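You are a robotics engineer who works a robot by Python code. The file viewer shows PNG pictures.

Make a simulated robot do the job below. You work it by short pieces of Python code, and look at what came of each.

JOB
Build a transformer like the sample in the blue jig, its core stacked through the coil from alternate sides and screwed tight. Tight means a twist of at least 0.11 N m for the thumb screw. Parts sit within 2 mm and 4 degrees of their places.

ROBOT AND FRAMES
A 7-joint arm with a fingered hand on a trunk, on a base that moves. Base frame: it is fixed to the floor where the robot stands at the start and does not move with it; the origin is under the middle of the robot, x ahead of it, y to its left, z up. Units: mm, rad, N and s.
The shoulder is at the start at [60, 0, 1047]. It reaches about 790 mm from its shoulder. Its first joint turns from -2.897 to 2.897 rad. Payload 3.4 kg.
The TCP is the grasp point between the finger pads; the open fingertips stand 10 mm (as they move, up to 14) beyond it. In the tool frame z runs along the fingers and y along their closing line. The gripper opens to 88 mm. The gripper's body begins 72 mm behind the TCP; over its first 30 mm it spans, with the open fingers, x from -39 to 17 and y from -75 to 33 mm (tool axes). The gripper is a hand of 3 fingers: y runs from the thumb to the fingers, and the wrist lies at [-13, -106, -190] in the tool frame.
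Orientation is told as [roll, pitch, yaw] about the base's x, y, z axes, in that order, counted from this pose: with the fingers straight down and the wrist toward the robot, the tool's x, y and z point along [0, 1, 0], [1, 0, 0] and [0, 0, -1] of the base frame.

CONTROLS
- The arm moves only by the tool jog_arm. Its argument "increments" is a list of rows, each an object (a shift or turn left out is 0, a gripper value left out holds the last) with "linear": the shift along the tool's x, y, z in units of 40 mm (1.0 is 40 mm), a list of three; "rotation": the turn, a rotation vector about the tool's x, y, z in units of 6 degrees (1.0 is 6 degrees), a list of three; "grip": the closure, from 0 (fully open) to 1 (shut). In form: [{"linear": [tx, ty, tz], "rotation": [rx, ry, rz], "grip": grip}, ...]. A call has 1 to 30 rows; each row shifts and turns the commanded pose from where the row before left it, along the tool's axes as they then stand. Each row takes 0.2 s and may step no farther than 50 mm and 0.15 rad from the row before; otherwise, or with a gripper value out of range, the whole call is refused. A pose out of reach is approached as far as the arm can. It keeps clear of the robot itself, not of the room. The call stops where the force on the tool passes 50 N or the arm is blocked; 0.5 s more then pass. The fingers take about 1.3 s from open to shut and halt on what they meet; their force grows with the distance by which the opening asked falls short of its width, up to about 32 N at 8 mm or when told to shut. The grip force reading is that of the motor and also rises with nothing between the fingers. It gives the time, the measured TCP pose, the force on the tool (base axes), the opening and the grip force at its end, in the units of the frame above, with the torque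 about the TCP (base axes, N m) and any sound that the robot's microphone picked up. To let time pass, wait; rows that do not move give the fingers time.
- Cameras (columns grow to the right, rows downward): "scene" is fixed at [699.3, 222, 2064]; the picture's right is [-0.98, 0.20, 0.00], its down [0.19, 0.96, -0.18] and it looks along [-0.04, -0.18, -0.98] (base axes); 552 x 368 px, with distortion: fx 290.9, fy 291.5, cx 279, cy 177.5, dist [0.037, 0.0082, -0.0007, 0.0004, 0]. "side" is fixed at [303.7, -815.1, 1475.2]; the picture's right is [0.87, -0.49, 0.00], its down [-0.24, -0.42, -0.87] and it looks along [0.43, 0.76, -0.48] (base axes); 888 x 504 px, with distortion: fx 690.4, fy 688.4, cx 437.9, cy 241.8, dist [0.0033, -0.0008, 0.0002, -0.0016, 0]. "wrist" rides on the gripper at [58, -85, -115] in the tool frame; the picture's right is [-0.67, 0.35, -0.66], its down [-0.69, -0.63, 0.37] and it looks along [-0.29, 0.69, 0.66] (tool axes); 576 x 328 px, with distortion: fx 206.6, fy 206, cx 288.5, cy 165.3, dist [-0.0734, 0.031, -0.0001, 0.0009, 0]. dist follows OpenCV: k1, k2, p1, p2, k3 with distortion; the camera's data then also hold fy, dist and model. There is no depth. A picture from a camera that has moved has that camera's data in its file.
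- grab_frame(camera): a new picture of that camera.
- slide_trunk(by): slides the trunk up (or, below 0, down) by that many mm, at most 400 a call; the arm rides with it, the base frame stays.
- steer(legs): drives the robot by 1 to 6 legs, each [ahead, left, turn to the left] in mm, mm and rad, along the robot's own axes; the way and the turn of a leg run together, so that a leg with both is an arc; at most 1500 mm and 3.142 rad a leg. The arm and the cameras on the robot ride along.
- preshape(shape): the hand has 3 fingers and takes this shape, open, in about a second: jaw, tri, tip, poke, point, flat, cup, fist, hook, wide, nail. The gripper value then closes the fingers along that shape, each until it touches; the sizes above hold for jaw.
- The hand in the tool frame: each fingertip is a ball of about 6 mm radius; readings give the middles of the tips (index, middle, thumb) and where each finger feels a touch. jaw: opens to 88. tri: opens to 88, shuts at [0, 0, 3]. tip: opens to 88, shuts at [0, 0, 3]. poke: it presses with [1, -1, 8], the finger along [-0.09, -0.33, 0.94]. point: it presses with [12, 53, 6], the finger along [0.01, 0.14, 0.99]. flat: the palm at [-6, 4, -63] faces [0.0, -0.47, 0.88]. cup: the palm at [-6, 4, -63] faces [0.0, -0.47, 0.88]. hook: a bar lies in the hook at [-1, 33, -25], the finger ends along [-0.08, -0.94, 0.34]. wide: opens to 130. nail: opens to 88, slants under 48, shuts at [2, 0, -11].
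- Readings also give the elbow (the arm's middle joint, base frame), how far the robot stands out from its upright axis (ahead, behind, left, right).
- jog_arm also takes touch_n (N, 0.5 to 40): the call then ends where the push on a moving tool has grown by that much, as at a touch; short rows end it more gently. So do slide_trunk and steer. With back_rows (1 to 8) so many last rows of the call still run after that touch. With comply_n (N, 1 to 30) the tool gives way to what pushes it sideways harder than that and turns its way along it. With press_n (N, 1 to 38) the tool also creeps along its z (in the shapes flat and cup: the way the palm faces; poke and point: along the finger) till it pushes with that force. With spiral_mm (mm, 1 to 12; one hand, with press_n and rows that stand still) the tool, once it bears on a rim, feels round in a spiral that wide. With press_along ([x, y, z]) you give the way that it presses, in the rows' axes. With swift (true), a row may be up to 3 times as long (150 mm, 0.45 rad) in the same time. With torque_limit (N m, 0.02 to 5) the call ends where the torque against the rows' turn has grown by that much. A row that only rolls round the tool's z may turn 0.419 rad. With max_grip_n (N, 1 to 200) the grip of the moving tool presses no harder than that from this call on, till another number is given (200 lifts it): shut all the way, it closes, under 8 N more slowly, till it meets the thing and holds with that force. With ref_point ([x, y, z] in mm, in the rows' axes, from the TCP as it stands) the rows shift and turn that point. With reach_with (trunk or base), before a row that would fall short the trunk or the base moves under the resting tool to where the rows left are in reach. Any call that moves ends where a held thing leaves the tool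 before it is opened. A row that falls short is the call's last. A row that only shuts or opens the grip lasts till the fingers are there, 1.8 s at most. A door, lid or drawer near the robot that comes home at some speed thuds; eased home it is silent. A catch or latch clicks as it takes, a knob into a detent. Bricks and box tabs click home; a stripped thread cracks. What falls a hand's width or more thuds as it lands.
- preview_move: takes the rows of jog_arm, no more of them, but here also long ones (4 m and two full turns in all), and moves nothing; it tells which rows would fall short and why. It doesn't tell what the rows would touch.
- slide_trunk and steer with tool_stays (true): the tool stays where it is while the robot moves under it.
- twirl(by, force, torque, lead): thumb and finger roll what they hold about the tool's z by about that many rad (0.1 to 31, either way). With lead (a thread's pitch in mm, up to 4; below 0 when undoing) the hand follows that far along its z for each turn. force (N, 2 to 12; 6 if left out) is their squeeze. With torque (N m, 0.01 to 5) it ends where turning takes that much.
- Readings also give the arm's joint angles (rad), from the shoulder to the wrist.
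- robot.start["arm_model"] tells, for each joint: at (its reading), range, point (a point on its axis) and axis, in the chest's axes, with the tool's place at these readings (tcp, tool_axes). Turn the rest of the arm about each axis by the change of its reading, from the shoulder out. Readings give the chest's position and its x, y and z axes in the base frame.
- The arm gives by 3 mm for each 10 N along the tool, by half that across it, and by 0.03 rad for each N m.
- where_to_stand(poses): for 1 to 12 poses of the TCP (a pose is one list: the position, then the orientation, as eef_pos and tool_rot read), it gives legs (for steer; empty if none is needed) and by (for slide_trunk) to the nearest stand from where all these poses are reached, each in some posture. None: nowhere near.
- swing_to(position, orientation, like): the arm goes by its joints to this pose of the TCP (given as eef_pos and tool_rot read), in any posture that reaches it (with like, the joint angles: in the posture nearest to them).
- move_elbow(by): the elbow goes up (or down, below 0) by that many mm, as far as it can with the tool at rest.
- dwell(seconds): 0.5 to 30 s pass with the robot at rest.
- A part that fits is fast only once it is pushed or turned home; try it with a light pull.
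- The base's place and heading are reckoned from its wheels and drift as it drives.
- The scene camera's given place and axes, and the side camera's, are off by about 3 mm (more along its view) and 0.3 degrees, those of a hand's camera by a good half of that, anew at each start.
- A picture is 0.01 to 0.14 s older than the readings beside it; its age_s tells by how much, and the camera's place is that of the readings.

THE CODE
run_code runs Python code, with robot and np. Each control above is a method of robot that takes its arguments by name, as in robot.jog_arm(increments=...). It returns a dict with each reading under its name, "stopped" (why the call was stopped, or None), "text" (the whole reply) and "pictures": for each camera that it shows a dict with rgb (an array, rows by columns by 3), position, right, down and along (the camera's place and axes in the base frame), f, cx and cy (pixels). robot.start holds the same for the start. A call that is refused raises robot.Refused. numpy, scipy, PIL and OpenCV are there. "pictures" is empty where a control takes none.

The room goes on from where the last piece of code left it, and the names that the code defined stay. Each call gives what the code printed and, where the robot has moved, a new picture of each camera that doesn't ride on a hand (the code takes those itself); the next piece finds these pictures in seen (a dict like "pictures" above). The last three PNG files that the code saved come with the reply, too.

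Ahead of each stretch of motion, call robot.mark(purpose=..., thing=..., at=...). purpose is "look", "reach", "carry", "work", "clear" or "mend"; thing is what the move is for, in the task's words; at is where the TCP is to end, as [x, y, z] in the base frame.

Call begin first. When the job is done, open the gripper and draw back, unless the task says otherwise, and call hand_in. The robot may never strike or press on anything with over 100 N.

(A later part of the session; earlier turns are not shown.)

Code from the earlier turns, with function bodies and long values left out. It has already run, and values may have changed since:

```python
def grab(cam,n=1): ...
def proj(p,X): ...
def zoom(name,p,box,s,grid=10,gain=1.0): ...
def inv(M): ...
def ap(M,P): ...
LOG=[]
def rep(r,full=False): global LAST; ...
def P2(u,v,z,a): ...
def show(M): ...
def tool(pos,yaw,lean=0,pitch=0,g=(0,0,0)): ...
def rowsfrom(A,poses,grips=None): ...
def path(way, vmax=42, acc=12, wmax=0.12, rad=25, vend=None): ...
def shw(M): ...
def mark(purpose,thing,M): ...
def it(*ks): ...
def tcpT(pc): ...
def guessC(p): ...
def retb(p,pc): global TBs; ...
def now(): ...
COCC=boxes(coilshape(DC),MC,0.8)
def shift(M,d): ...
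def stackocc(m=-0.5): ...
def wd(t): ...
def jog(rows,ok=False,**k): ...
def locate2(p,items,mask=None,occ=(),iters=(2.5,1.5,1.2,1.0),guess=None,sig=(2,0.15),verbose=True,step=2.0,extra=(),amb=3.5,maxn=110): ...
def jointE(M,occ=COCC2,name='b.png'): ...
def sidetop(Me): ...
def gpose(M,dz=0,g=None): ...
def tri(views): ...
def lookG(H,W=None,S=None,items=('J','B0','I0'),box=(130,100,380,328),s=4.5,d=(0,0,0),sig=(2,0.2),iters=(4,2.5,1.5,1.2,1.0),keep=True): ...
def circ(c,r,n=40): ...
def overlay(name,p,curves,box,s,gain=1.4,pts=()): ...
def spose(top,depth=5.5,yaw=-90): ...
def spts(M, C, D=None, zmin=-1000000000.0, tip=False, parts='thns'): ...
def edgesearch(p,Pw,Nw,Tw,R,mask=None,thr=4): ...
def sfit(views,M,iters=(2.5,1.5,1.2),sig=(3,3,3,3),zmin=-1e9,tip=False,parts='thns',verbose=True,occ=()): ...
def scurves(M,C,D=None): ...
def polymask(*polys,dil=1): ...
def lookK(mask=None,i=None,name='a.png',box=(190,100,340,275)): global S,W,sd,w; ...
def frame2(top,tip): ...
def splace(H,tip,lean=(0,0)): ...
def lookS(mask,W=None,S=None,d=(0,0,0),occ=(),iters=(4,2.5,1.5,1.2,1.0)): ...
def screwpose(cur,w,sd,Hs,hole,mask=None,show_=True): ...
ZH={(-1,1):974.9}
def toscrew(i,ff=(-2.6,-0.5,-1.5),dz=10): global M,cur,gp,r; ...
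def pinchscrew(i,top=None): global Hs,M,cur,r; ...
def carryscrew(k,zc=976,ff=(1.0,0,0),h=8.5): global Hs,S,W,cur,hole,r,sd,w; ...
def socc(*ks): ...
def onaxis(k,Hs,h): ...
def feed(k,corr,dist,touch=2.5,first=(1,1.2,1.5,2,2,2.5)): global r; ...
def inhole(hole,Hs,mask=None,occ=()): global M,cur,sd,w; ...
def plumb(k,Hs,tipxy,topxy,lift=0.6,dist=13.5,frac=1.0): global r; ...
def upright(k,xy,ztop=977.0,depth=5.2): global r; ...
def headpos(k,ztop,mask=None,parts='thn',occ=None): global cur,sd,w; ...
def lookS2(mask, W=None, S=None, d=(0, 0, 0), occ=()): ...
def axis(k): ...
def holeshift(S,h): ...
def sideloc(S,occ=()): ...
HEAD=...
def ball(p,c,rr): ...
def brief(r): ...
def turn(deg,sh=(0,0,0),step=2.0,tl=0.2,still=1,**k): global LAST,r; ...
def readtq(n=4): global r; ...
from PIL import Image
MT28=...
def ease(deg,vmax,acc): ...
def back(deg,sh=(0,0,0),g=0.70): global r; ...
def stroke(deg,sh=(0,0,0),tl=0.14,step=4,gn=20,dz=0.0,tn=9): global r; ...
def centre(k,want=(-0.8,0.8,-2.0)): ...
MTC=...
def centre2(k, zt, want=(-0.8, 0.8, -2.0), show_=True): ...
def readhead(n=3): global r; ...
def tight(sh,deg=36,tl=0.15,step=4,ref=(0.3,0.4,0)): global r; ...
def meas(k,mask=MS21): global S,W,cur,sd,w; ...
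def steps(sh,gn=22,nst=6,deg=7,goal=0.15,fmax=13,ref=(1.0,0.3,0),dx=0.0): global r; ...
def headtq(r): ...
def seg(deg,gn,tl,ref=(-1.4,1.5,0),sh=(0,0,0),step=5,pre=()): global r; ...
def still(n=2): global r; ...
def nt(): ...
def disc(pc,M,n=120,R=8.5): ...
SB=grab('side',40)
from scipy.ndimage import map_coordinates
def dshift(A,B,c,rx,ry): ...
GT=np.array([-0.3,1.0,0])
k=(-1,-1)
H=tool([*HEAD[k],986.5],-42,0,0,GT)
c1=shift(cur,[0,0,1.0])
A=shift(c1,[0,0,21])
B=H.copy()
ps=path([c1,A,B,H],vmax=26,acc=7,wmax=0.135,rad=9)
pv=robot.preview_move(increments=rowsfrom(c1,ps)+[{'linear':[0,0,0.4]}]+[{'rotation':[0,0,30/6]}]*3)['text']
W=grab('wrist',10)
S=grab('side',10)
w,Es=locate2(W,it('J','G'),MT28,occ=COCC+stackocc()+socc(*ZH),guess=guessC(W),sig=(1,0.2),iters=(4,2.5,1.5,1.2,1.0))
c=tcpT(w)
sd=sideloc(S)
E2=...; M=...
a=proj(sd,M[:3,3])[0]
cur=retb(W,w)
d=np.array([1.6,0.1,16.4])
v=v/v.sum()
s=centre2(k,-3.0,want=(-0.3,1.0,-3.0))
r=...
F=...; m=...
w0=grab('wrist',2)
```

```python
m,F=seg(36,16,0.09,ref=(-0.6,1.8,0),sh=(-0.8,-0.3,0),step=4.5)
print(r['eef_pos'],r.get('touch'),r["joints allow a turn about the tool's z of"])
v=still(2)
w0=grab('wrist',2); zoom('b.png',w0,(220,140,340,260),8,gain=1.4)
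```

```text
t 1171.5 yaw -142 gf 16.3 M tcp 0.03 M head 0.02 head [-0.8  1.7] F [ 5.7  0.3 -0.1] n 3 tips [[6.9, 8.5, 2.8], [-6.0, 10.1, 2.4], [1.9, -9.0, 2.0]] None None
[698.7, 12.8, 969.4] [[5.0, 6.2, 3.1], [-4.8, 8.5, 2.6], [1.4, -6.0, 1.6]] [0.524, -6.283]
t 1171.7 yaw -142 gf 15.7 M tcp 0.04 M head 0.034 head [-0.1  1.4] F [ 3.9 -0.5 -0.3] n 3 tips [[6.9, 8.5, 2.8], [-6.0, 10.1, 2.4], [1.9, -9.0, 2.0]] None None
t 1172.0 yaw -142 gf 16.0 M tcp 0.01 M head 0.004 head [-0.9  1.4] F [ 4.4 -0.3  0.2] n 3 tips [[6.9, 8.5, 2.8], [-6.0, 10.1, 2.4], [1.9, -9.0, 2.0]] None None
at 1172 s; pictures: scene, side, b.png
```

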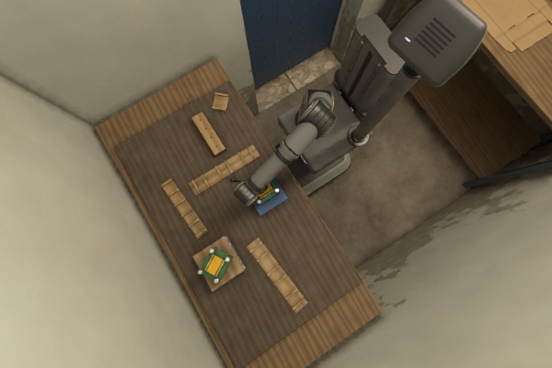

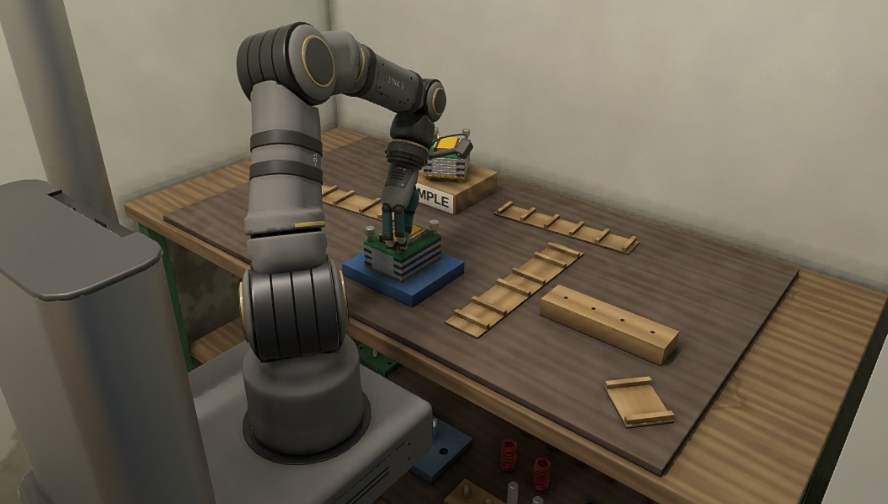

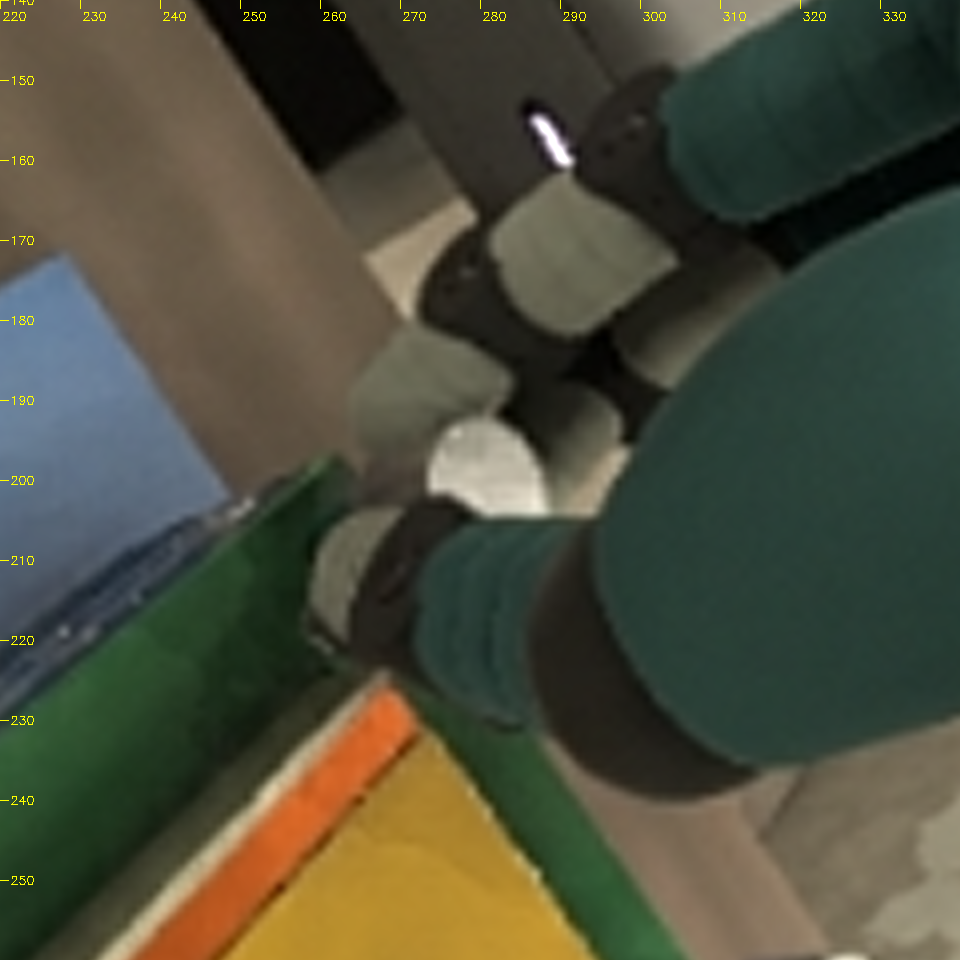

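```python
keys=set().union(*[set(L) for L in LOG]); print([x for x in keys if not x.startswith('stopped in')])
print(LOG[-1]['text'][-600:])
v=ease(-118,11,4); n=len(v)
rows=[{'linear':[0,0,-1.0/40],'grip':0.74}]+[{'rotation':[0,0,float(a)/6]} for a in v]
rows[-1]['linear']=[0,0,0.7/40]
r=robot.jog_arm(increments=rows,ref_point=[0.3,1.3,0]); rep(r); print(r['fingertips'])
W=grab('wrist',10); S=grab('side',10)
w,Es=locate2(W,it('J','G'),MT28,occ=COCC+stackocc()+socc(*ZH),guess=guessC(W),sig=(1,0.2),iters=(4,2.5,1.5,1.2,1.0)); c=tcpT(w); print(shw(c),shw(now())); sd=sideloc(S)
M,E2=sfit([(w,MT28,1),(sd,None,0.8)],P2(*HEAD[k],ZH[k],0),parts='th',iters=(2.5,1.5,1.2),sig=(1,1,2,0.5),zmin=952,occ=COCC); print('head',show(M),'in tool',ap(inv(c),M[:3,3]))
overlay('a.png',w,scurves(M,w['position']),(235,175,315,245),13,pts=E2[0]['m'])
a=proj(sd,M[:3,3])[0]; overlay('b.png',sd,scurves(M,sd['position'])+[ball(sd,ap(c,np.array(t)),5.5) for t in r['fingertips']],(int(a[0])-25,int(a[1])-20,int(a[0])+25,int(a[1])+30),18)
```

```text
['joint angles', 'chest position', 'elbow', "joints allow a turn about the tool's z of", 'stopped', 'wrist_torque', 'touch', 'fingertips', 'mean force', 'finger_force', 'tool_rot', 'text', 'stands out', 'eef_pos', 'chest axes', 'fingers rolled', 'gripper_width', 'strokes', 'robot x, y, heading', 'ft_force', 'shape', 'time_s', 'trunk travel left (down, up)']
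 [0.02, 0.02, 0.03]
gripper_width: 6.0
finger_force: 16.3
shape: tri
fingertips: [[6.9, 8.5, 2.8], [-6.0, 10.1, 2.4], [1.9, -9.0, 2.0]]
touch: [[5.0, 6.2, 3.1], [-4.8, 8.5, 2.6], [1.4, -6.0, 1.6]]
joint angles: [-0.916, 0.492, -0.679, 1.676, 0.246, 1.74, 3.011]
elbow: [527.5, -63.8, 1272.3]
joints allow a turn about the tool's z of: [0.524, -6.283]
trunk travel left (down, up): [-528.0, 62.0]
robot x, y, heading: [412.8, -219.3, 0.378]
stands out: [507.0, 270.0, 281.0, 281.0]
chest position: [410.5, -221.8, 1056.0]
chest axes: [[0.93, 0.3676, 0.0], [-0.3676, 0.93, -0.0001], [0.0, 0.0001, 1.0]]
t 1177.2 pos [695.9, 12.3, 970.2] rot [-0.007, -0.004, -0.416] F [-1.5, 0.0, 0.5] M [-0.01, -0.02, -0.02] w 21.3 gf 0.1 stop None
   joints allow a turn about the tool's z of [2.618, -0.873]
[[8.0, 18.3, 3.2], [-7.0, 16.9, 4.1], [-0.1, -18.1, 3.7]]
locate2 [(144, 0.1), (88, 0.19)] bias [0.05 0.  ] dpos [-0.31 -0.09 -0.51] drot [0.15 0.01 0.01]
[-41.68 -31.99 971.7   -0.18   0.12 -45.51] [-41.36 -32.19 972.48  -0.28   0.01 -45.52]
 sfit {'h': (13, 0.18), 't': (15, -0.23)} sfit {'h': (8, -0.41), 't': (17, -0.28)} sd [0.09 0.17 0.2  0.49 0.5 ]
head [-40.37 -31.94 974.83   0.03  -0.15  -0.  ] in tool [ 0.97  0.87 -3.13]
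at 1177 s; pictures: scene, side, a.png, b.png
```

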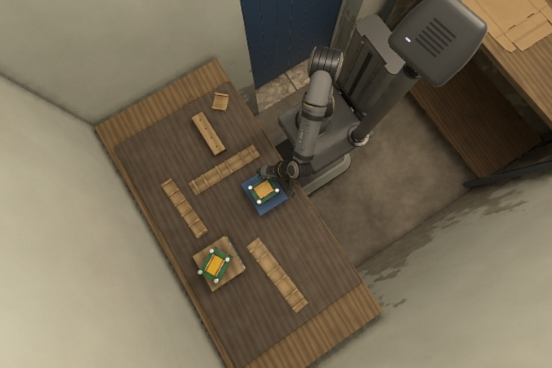

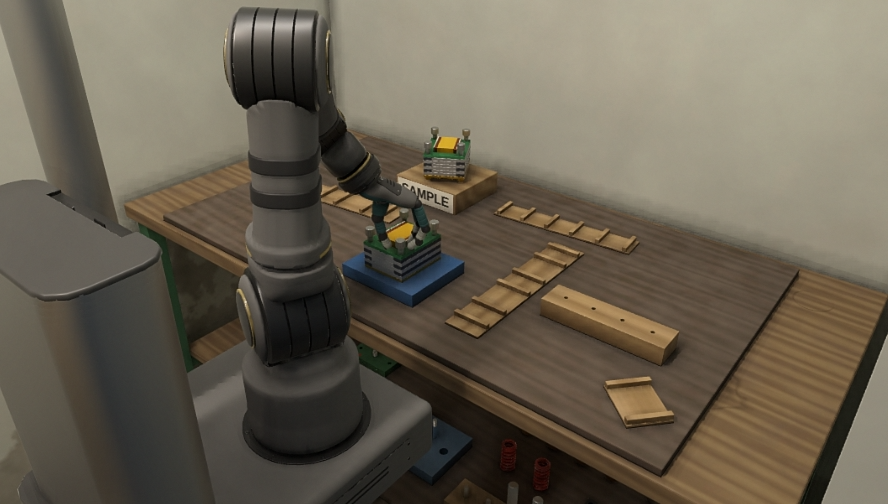

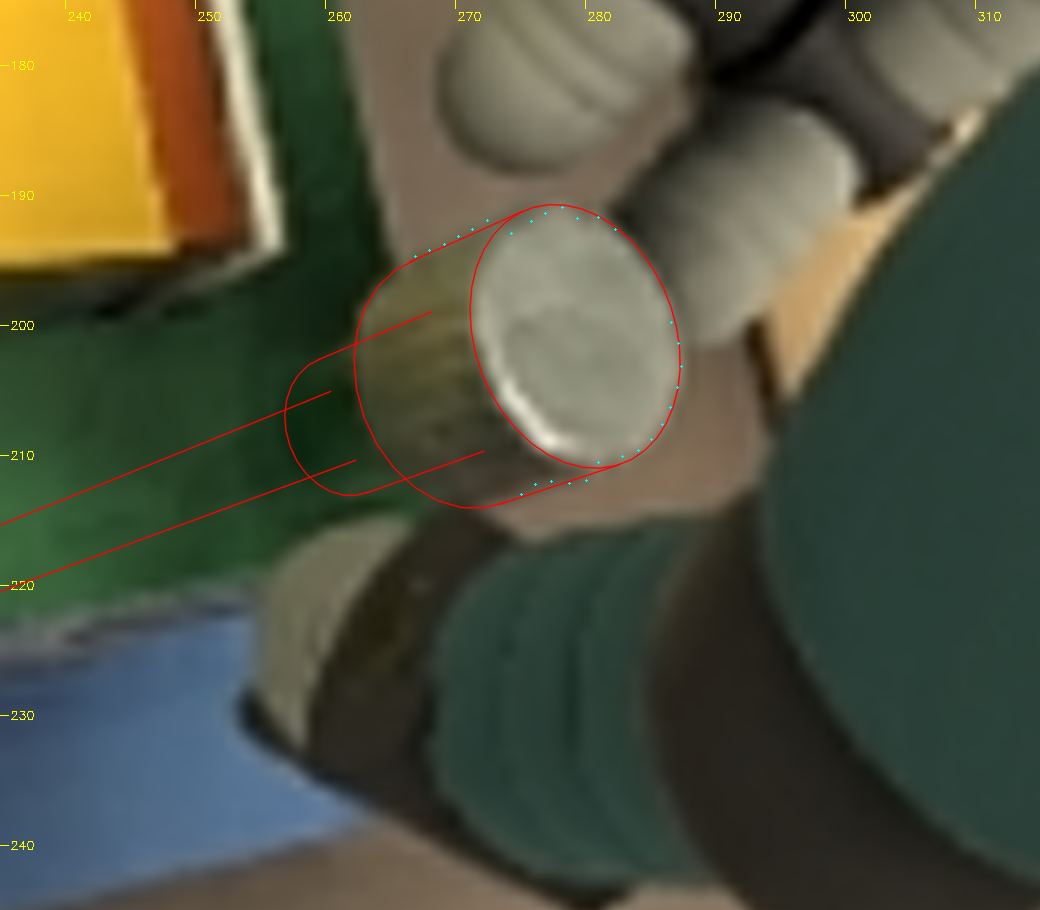

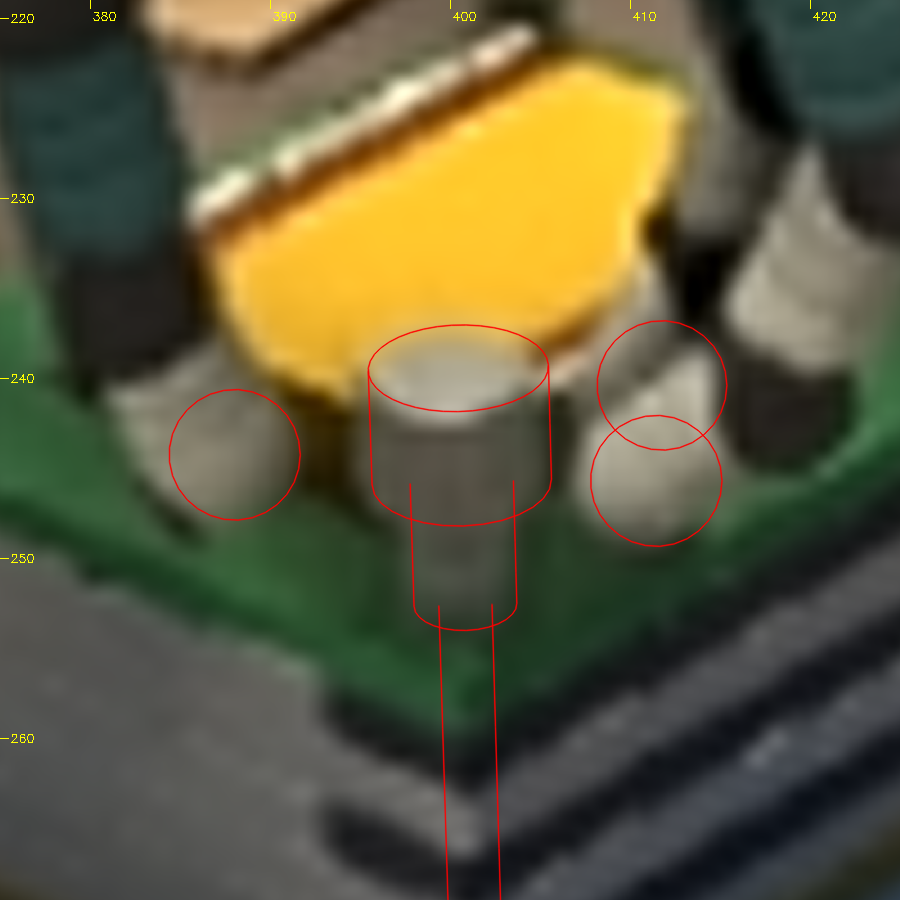

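```python
def run(sh,plan=((40,14),(35,15),(30,16)),goal=0.145):
    global r
    r=robot.jog_arm(increments=([{'linear':[float(x)/40 for x in sh],'grip':0.78}] if np.linalg.norm(sh)>0.5 else [])+[{'grip':1.0}],max_grip_n=10); headtq(r)
    assert nt()==3; m=0
    for i,(deg,gn) in enumerate(plan):
        m,F=seg(deg,gn,max(0.05,0.17-max(m,0)),ref=(-0.5,1.3,0),sh=((-0.6 if i==0 else (-0.6 if m>0.04 else 0)),-0.2,0))
        if nt()<3 or F>8.5 or m>=goal or r['stopped']: break
    print(r['eef_pos'],r.get('touch'))
    w0=grab('wrist',2); zoom('b.png',w0,(220,140,340,260),8,gain=1.4)
    return m
ZH[k]=974.0
m=run((1.0,0.2,0.6))
```

```text
t 1179.0 yaw -24 gf 7.6 M tcp 0.0 M head 0.001 head [-1.2  1.5] F [-0.5  0.1 -1.2] n 3 tips [[7.6, 9.1, 2.4], [-7.3, 10.6, 3.8], [0.2, -9.1, 3.6]] None None
t 1181.0 yaw -64 gf 13.9 M tcp -0.03 M head -0.032 head [-0.3  1.9] F [ 1.4 -3.1 -0.1] n 3 tips [[8.3, 8.5, 2.6], [-8.2, 9.8, 4.4], [0.7, -9.0, 1.8]] None None
t 1182.9 yaw -99 gf 15.8 M tcp 0.04 M head 0.04 head [-1.   0.9] F [ 4.2 -3.1  0.3] n 3 tips [[8.3, 8.5, 2.6], [-7.1, 10.3, 4.1], [-0.9, -9.0, 2.7]] None None
t 1185.0 yaw -129 gf 15.1 M tcp -0.03 M head -0.029 head [0.3 0.9] F [-2.2 -1.7 -0.1] n 3 tips [[6.9, 9.8, 3.4], [-7.5, 8.1, 3.2], [3.3, -9.0, 3.2]] None None
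[697.5, 13.4, 969.8] [[4.5, 7.0, 2.8], [-5.3, 5.8, 3.1], [2.5, -6.3, 3.2]]
at 1185 s; pictures: scene, side, b.png
```

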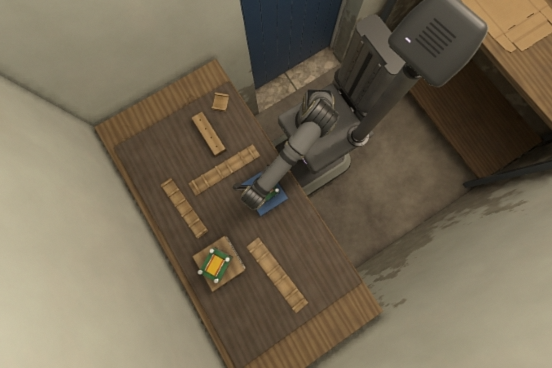

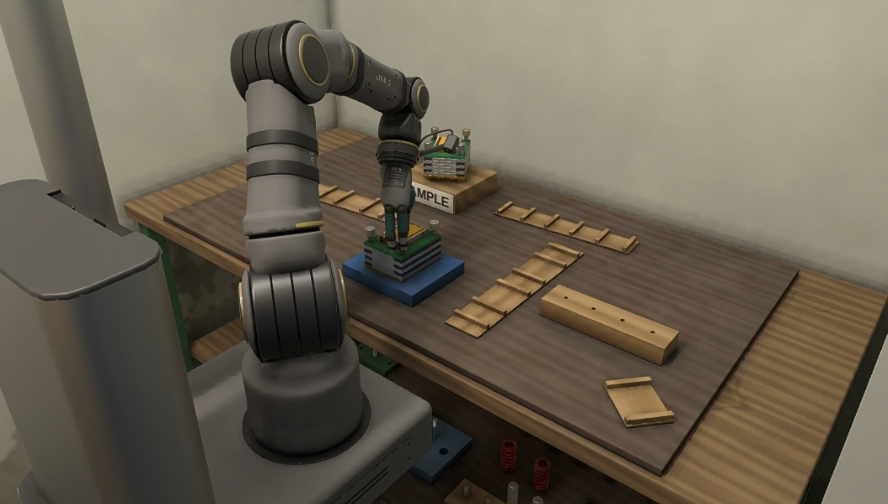

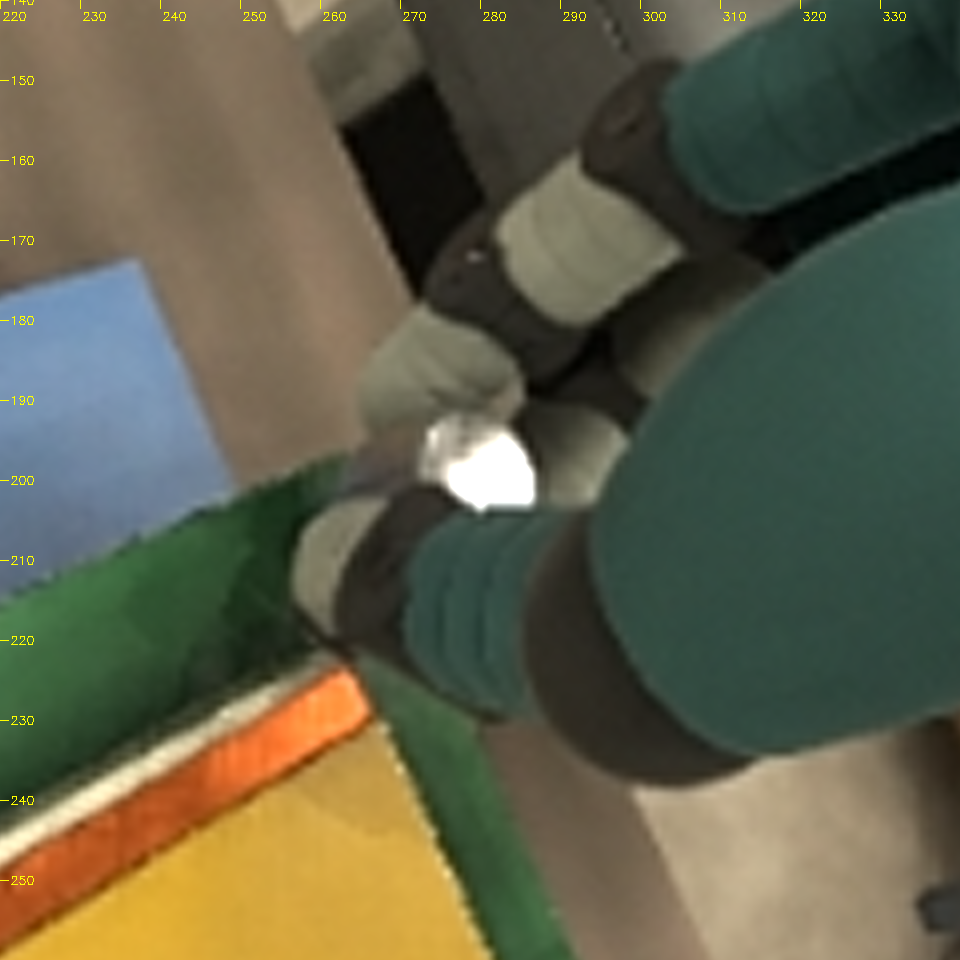

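```python
def back2(deg,ref=(0.0,1.3,0)):
    global r
    v=ease(-deg,11,4); rows=[{'linear':[0,0,-0.8/40],'grip':0.74}]+[{'rotation':[0,0,float(a)/6]} for a in v]; rows[-1]['linear']=[0,0,0.8/40]
    r=robot.jog_arm(increments=rows,ref_point=list(ref)); rep(r)
def look3(k):
    global W,S,w,sd
    W=grab('wrist',10); S=grab('side',10)
    w,Es=locate2(W,it('J','G'),MT28,occ=COCC+stackocc()+socc(*ZH),guess=guessC(W),sig=(1,0.2),iters=(4,2.5,1.5,1.2,1.0)); c=tcpT(w); print(shw(c),shw(now())); sd=sideloc(S)
    M,E2=sfit([(w,MT28,1),(sd,None,0.8)],P2(*HEAD[k],ZH[k],0),parts='th',iters=(2.5,1.5,1.2),sig=(0.5,0.5,1,0.5),zmin=952,occ=COCC); h=ap(inv(c),M[:3,3]); print('head',show(M),'in tool',h)
    overlay('a.png',w,scurves(M,w['position']),(235,175,315,245),13,pts=E2[0]['m'])
    return h,c
back2(106); ZH[k]=973.9
h,c=look3(k); s=np.r_[h[0]+0.4,h[1]-1.0,np.clip(c[2,3]-971.0,-1,1)]; print(s); assert np.abs(s).max()<2.5
m=run(s)
```

```text
t 1189.0 pos [696.1, 12.4, 969.8] rot [-0.005, -0.006, -0.399] F [-0.3, 0.9, -1.0] M [0.0, -0.02, 0.01] w 21.7 gf 0.1 stop None
   joints allow a turn about the tool's z of [2.618, -0.698]
locate2 [(145, 0.07), (92, 0.25)] bias [-0.02  0.  ] dpos [-0.61 -0.26 -0.74] drot [0.06 0.02 0.01]
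[-42.26 -31.91 971.13  -0.32  -0.22 -44.52] [-41.64 -31.78 971.99  -0.35  -0.28 -44.53]
 sfit {'h': (13, 0.02), 't': (13, 0.15)} sfit {'h': (11, 0.04), 't': (18, -0.26)} sd [0.09 0.17 0.21 0.52 0.55]
head [-40.18 -31.82 974.2   -0.14   0.28  -0.  ] in tool [ 1.51  1.43 -3.07]
[1.91 0.43 0.13]
t 1190.7 yaw -23 gf 7.2 M tcp 0.02 M head 0.019 head [0.3 1.1] F [0.6 0.5 0.5] n 3 tips [[8.2, 8.4, 4.8], [-8.3, 11.3, 2.7], [-0.6, -9.6, 3.1]] None None
t 1192.8 yaw -63 gf 14.5 M tcp 0.03 M head 0.023 head [-1.5  2.3] F [3.  0.2 0.3] n 3 tips [[8.3, 7.1, 3.2], [-7.2, 9.8, 3.4], [0.7, -8.5, 1.2]] None None
t 1194.8 yaw -98 gf 15.4 M tcp 0.06 M head 0.057 head [-1.8  1.4] F [ 2.8 -0.7  0.5] n 3 tips [[7.1, 6.7, 3.6], [-7.4, 10.2, 2.9], [-0.6, -8.7, 2.8]] None None
t 1196.8 yaw -128 gf 16.5 M tcp 0.05 M head 0.048 head [0.4 2.1] F [ 0.2 -2.8  0.3] n 3 tips [[7.0, 5.9, 2.9], [-8.0, 7.3, 3.3], [-2.1, -6.6, 1.7]] None None
[698.3, 13.2, 968.5] [[6.9, 6.1, 2.9], [-6.2, 5.5, 2.8], [-2.2, -4.9, 2.3]]
at 1197 s; pictures: scene, side, a.png, b.png
```

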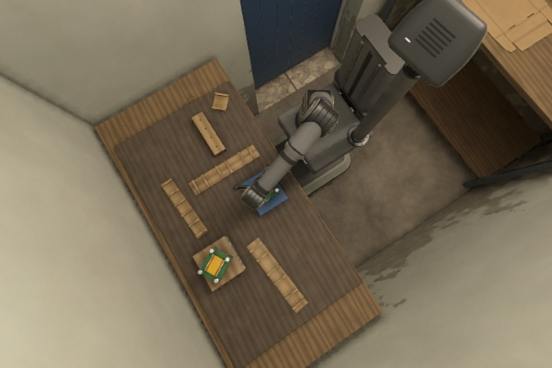

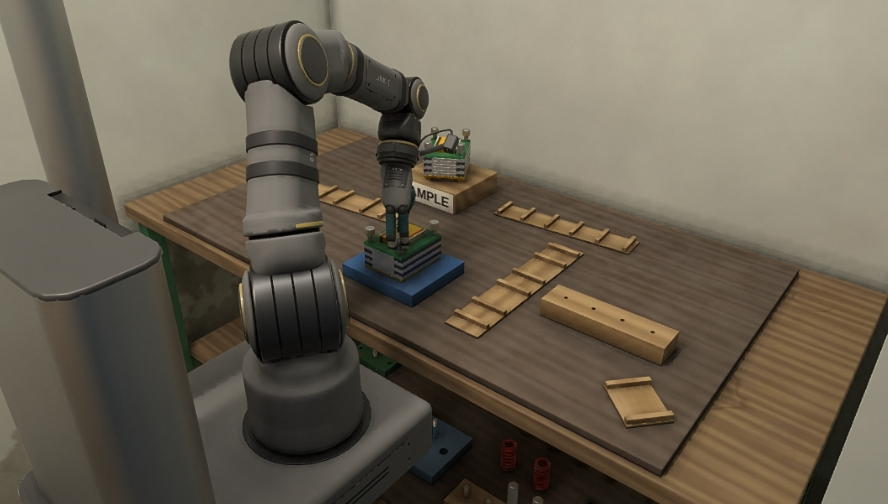

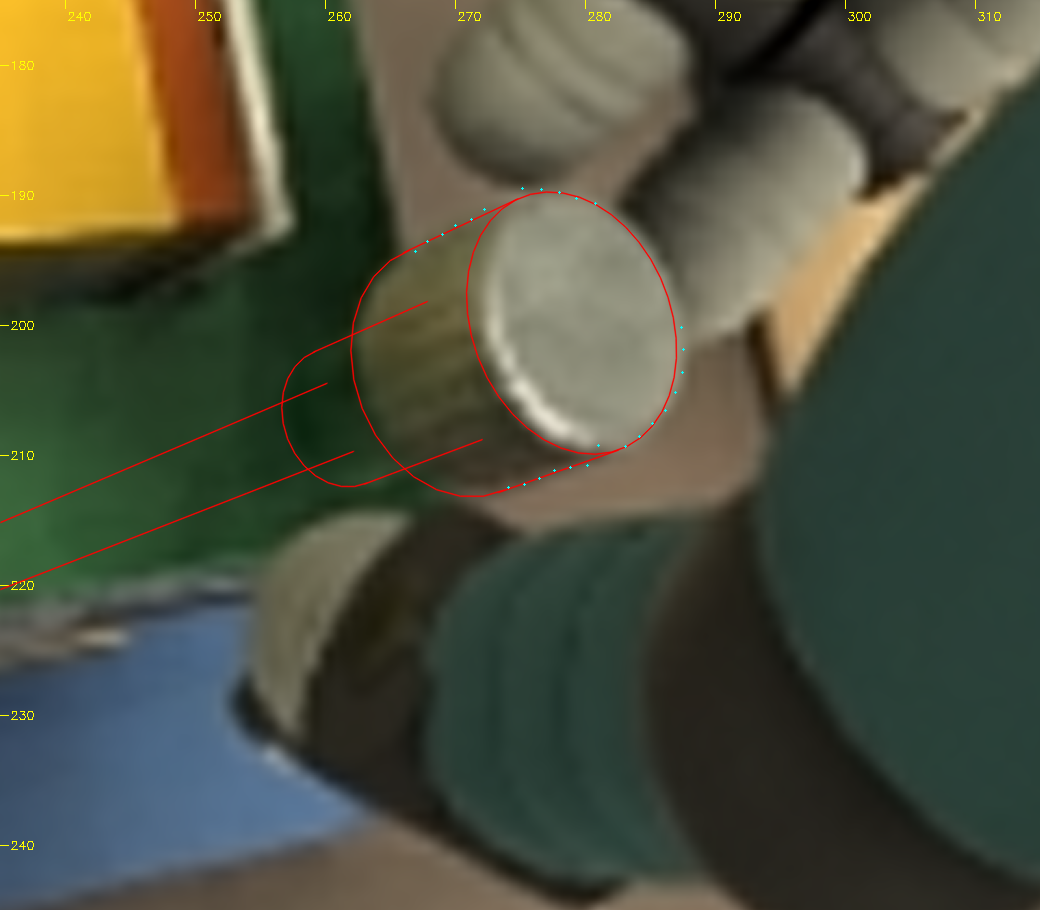

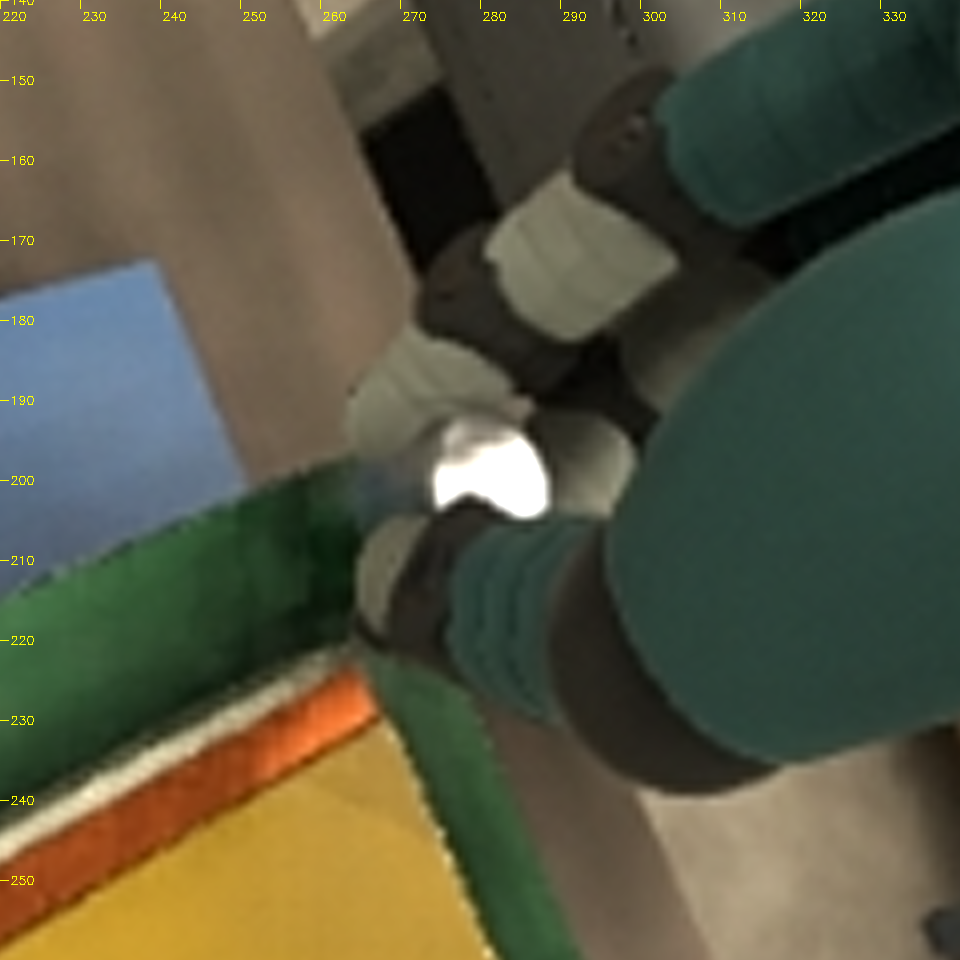

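```python
back2(105); ZH[k]=973.8
h,c=look3(k); s=np.r_[h[0]+0.4,h[1]-1.0,np.clip(c[2,3]-971.0,-1,1)]; print(s); assert np.abs(s).max()<2.5
m=run(s,plan=((35,15),(28,16),(25,16),(18,17)))
```

```text
t 1200.6 pos [695.6, 14.0, 969.6] rot [-0.007, -0.002, -0.392] F [0.0, 1.1, -0.6] M [0.02, -0.03, 0.01] w 23.5 gf 0.0 stop None
   joints allow a turn about the tool's z of [2.618, -0.873]
locate2 [(145, 0.08), (100, 0.24)] bias [-0.04  0.  ] dpos [-0.89  0.71 -0.2 ] drot [ 0.09 -0.06  0.06]
[-41.26 -31.42 970.3   -0.34   0.04 -44.15] [-40.59 -32.32 970.63  -0.45   0.02 -44.21]
 sfit {'h': (12, 0.24), 't': (13, -0.1)} sfit {'h': (14, 0.04), 't': (19, -0.26)} sd [0.1  0.16 0.2  0.49 0.49]
head [-40.64 -31.89 974.03  -0.01  -0.06   0.  ] in tool [ 0.08  0.78 -3.73]
[ 0.48 -0.22 -0.7 ]
t 1202.4 yaw -23 gf 7.2 M tcp 0.02 M head 0.017 head [-0.9  2.2] F [0.5 2.4 0.2] n 3 tips [[6.8, 9.3, 4.1], [-6.8, 11.2, 3.2], [0.4, -10.0, 3.2]] None None
t 1204.4 yaw -58 gf 14.6 M tcp 0.0 M head -0.005 head [0.3 2.1] F [ 2.5 -1.5  0.9] n 3 tips [[8.0, 8.7, 3.3], [-7.7, 10.0, 4.4], [0.9, -9.1, 2.1]] None None
t 1206.2 yaw -86 gf 11.3 M tcp 0.01 M head 0.011 head [-0.6  1.3] F [-0.5 -1.   0.8] n 3 tips [[8.0, 8.7, 3.3], [-7.1, 8.6, 3.5], [0.3, -10.0, 1.9]] None None
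t 1207.6 yaw -111 gf 15.2 M tcp 0.04 M head 0.037 head [-0.1  1. ] F [ 2.8 -1.9 -0.2] n 3 tips [[6.7, 6.9, 3.2], [-8.3, 9.1, 3.5], [-1.2, -9.6, 2.1]] None None
t 1208.9 yaw -129 gf 11.5 M tcp 0.01 M head 0.007 head [-0.4  1.9] F [ 1.7 -0.7 -0.6] n 3 tips [[8.0, 8.5, 3.8], [-7.0, 8.4, 4.4], [0.8, -9.6, 3.0]] None None
[698.2, 13.5, 969.7] [[4.7, 7.1, 3.4], [-5.3, 7.5, 4.3], [1.3, -5.3, 3.7]]
at 1209 s; pictures: scene, side, a.png, b.png
```

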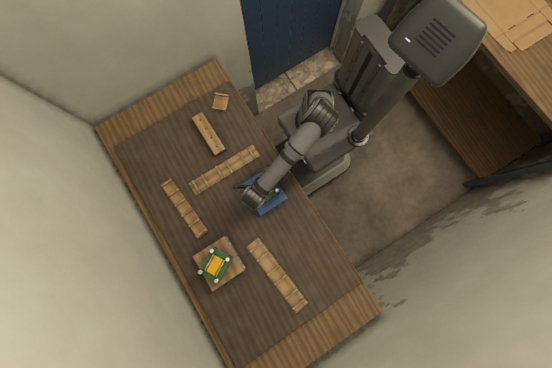

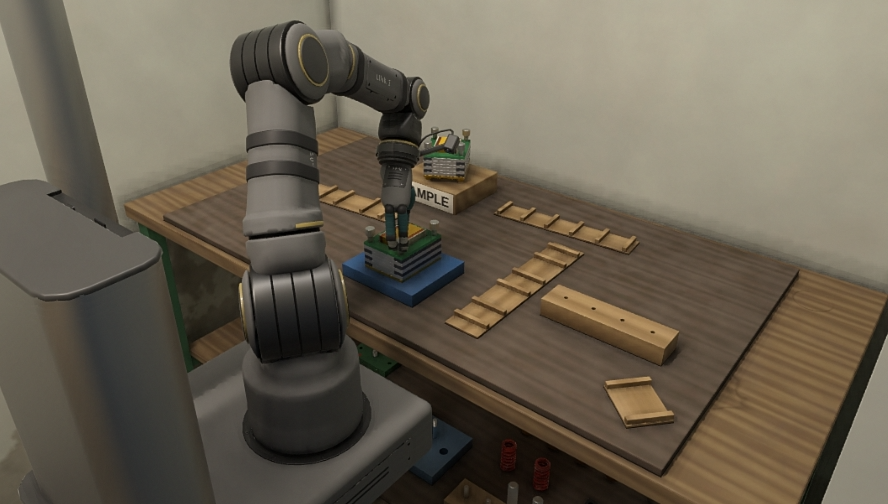

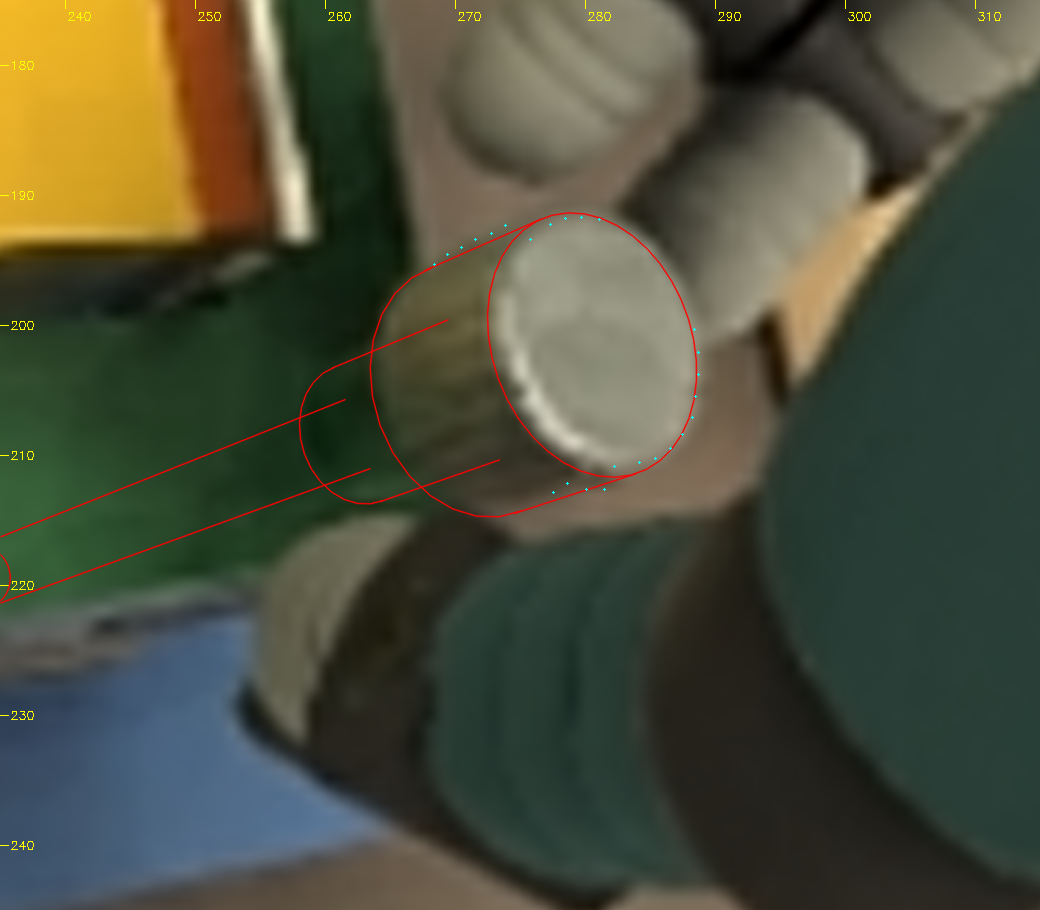

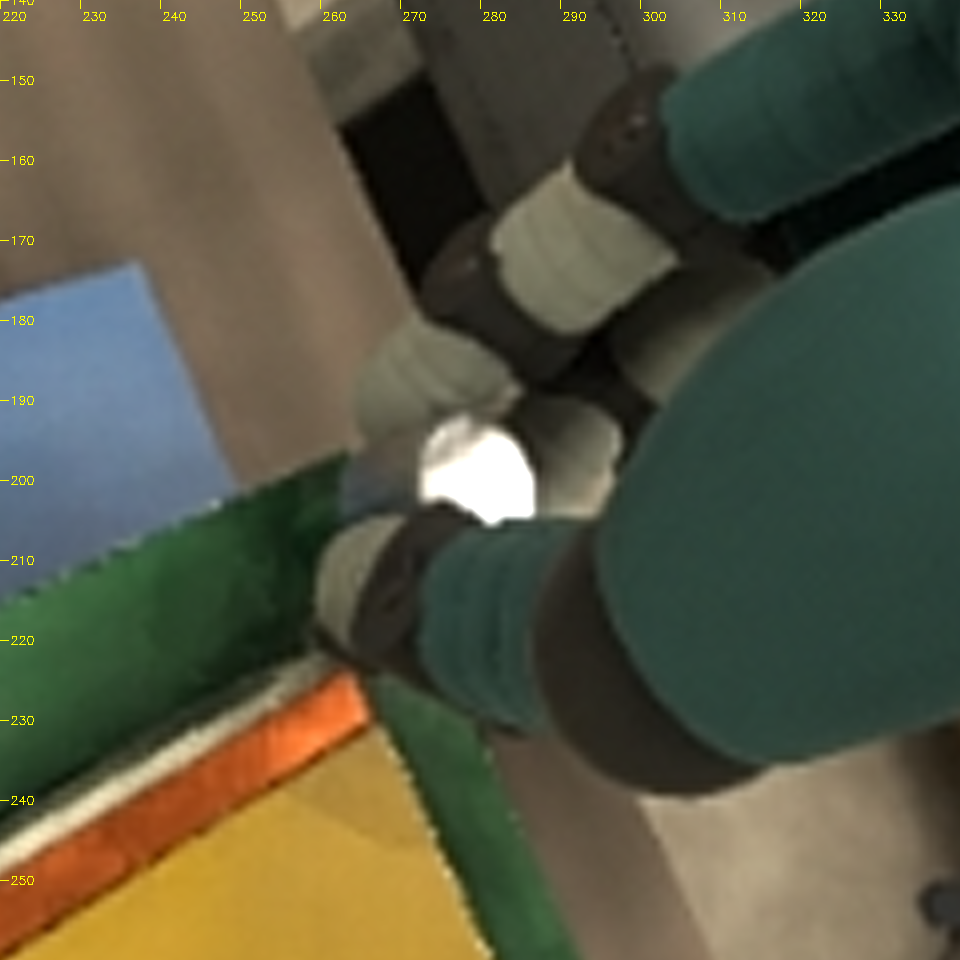

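```python
back2(112); ZH[k]=973.7
h,c=look3(k)
SN=grab('side',30)
from scipy.optimize import minimize
def dshift(A,B,c,rx,ry):
    a=A['f32'].mean(2); b=B['f32'].mean(2)
    Y,X=np.mgrid[int(c[1]-ry-1):int(c[1]+ry+2),int(c[0]-rx-1):int(c[0]+rx+2)]; m=((X-c[0])/rx)**2+((Y-c[1])/ry)**2<=1; X=X[m]; Y=Y[m]
    best=[]
    for dx in np.arange(-1,1.01,0.1):
        for dy in np.arange(-1.5,1.51,0.05):
            u=map_coordinates(b,[Y+dy/2,X+dx/2],order=1); v=map_coordinates(a,[Y-dy/2,X-dx/2],order=1); best.append((np.corrcoef(u,v)[0,1],dx,dy))
    return np.round(max(best),3)
for kk in ZH:
    cc=proj(sd,np.r_[HEAD[kk],974.2])[0]; print(kk,dshift(SB,SN,cc,4.5,4.0))
Image.fromarray(np.hstack([zoom(None,p_,(390,232,411,262),28,grid=5,gain=1.4) for p_ in (SB,SN)])).save('b.png')
```

```text
t 1213.0 pos [696.1, 12.4, 972.4] rot [-0.006, -0.003, -0.293] F [0.5, -0.6, -0.1] M [0.01, -0.01, 0.0] w 21.4 gf 0.1 stop None
   joints allow a turn about the tool's z of [2.618, -0.698]
locate2 [(146, 0.12), (110, 0.26)] bias [0.05 0.  ] dpos [-1.1   0.5  -0.42] drot [ 0.28 -0.02 -0.03]
[-41.74 -32.3  972.03  -0.18   0.1  -38.5 ] [-40.62 -33.33 972.92  -0.41  -0.06 -38.47]
 sfit {'h': (11, 0.28), 't': (15, 0.09)} sfit {'h': (12, 0.02), 't': (19, -0.39)} sd [0.1  0.16 0.21 0.5  0.56]
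head [-40.71 -32.11 974.13  -0.09  -0.24   0.  ] in tool [ 0.78  0.68 -2.1 ]
(-1, 1) [ 0.9 -0.4  0.4]
(1, 1) [0.88 0.7  0.95]
(-1, -1) [ 0.79 -0.4  -0.25]
(1, -1) [0.95 0.3  0.15]
at 1213 s; pictures: scene, side, a.png, b.png
```

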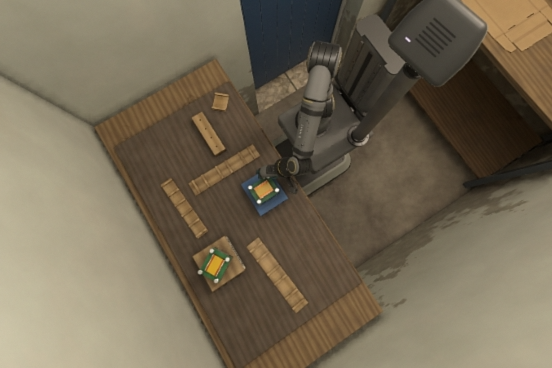

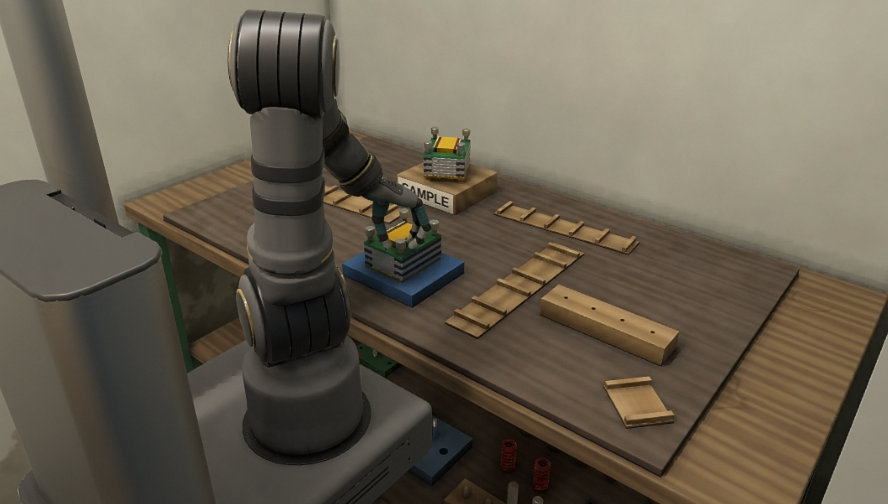

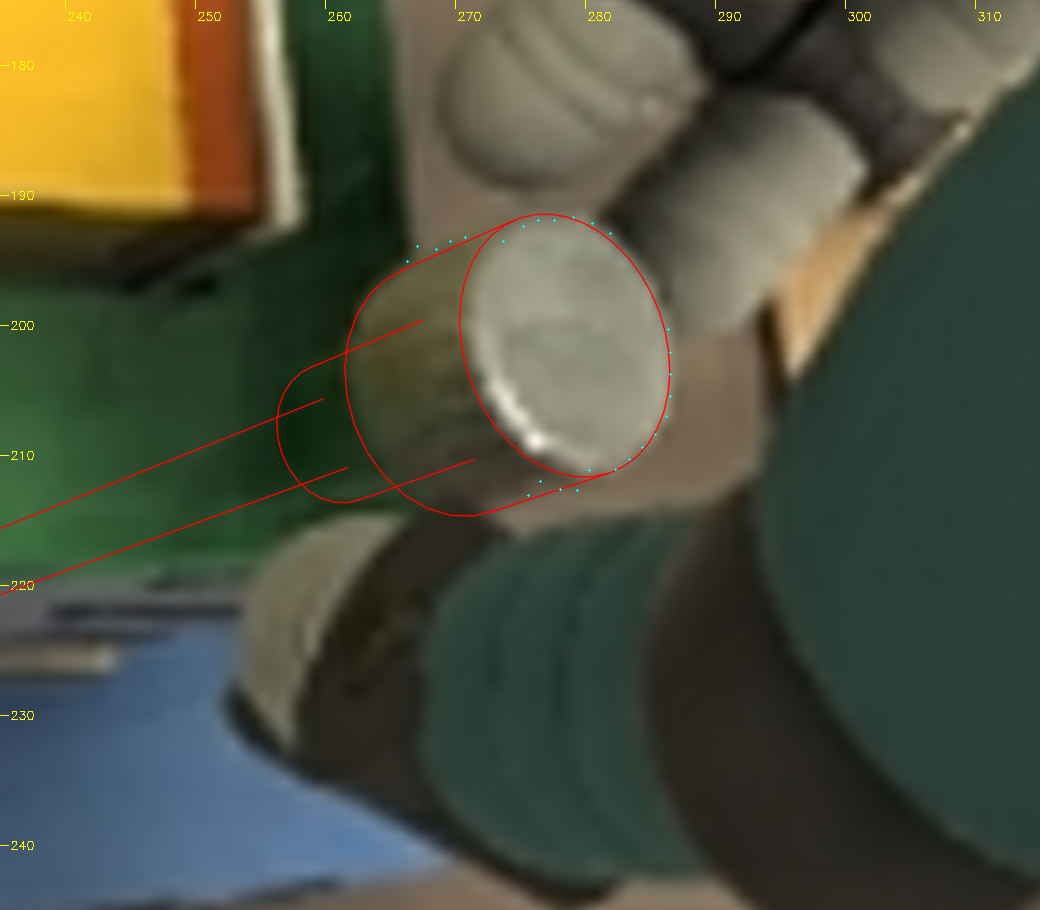

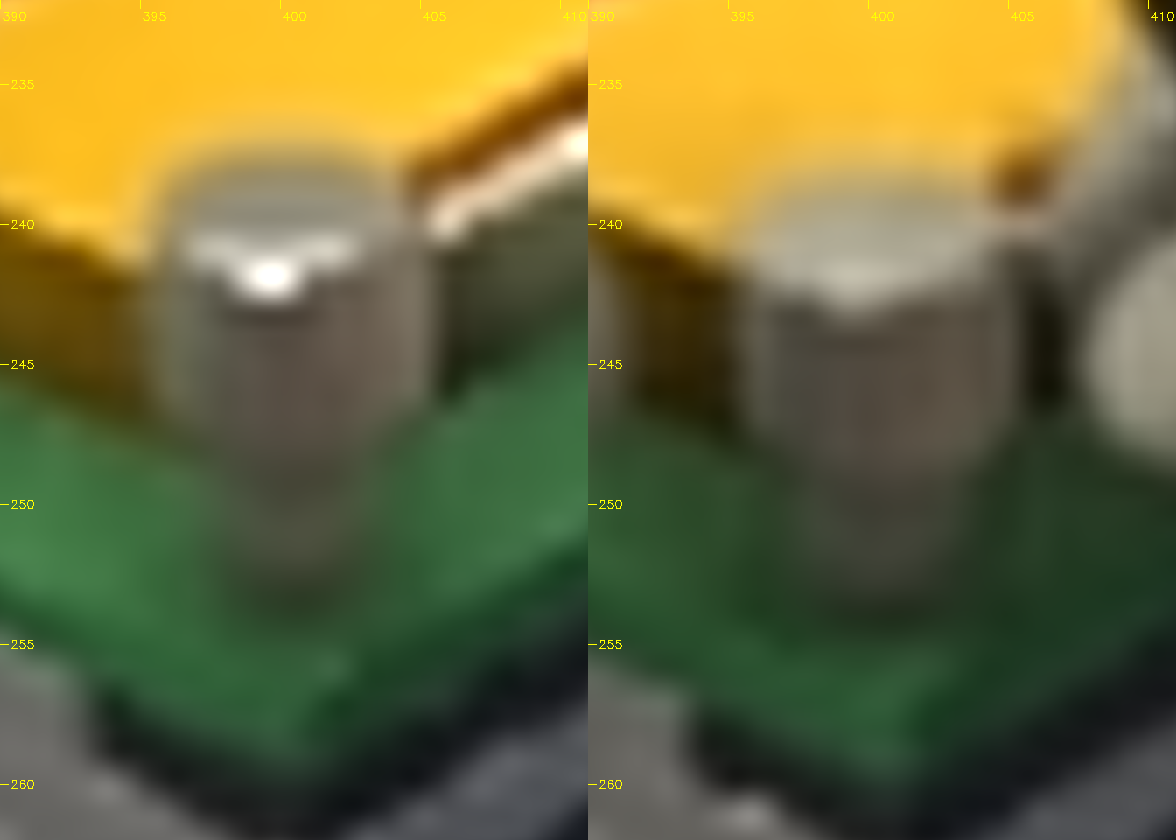

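```python
s=np.r_[h[0]+0.3,h[1]-0.8,0.6]; print(s)
m=run(s,plan=((40,15),(35,16),(32,16)))
```

```text
[ 1.08 -0.12  0.6 ]
t 1214.3 yaw -17 gf 7.0 M tcp 0.02 M head 0.02 head [-0.8  1.6] F [ 0.3 -0.2 -0.8] n 3 tips [[8.3, 8.6, 2.7], [-8.5, 10.0, 3.2], [-0.1, -9.9, 3.5]] None None
t 1216.5 yaw -57 gf 14.8 M tcp 0.08 M head 0.074 head [-1.8  1.7] F [ 4.5 -0.8 -0.2] n 3 tips [[7.7, 7.4, 3.3], [-6.7, 10.6, 4.1], [-1.2, -8.7, 2.2]] None None
t 1218.4 yaw -92 gf 15.7 M tcp 0.11 M head 0.105 head [0.2 1.9] F [ 2.4 -2.4 -0.1] n 3 tips [[7.7, 7.4, 3.3], [-9.9, 8.6, 2.5], [-1.6, -9.2, 1.5]] None None
t 1220.2 yaw -120 gf 15.7 M tcp 0.1 M head 0.101 head [-0.2  0.9] F [-0.2 -3.9 -0.4] n 3 tips [[8.8, 7.8, 3.1], [-7.9, 7.7, 3.0], [-3.6, -8.0, 1.9]] stopped in row 6: the torque grew by the amou None
[699.2, 12.5, 969.7] [[5.3, 6.5, 3.1], [-5.5, 6.6, 3.4], [-1.2, -7.2, 5.1]]
at 1220 s; pictures: scene, side, b.png
```

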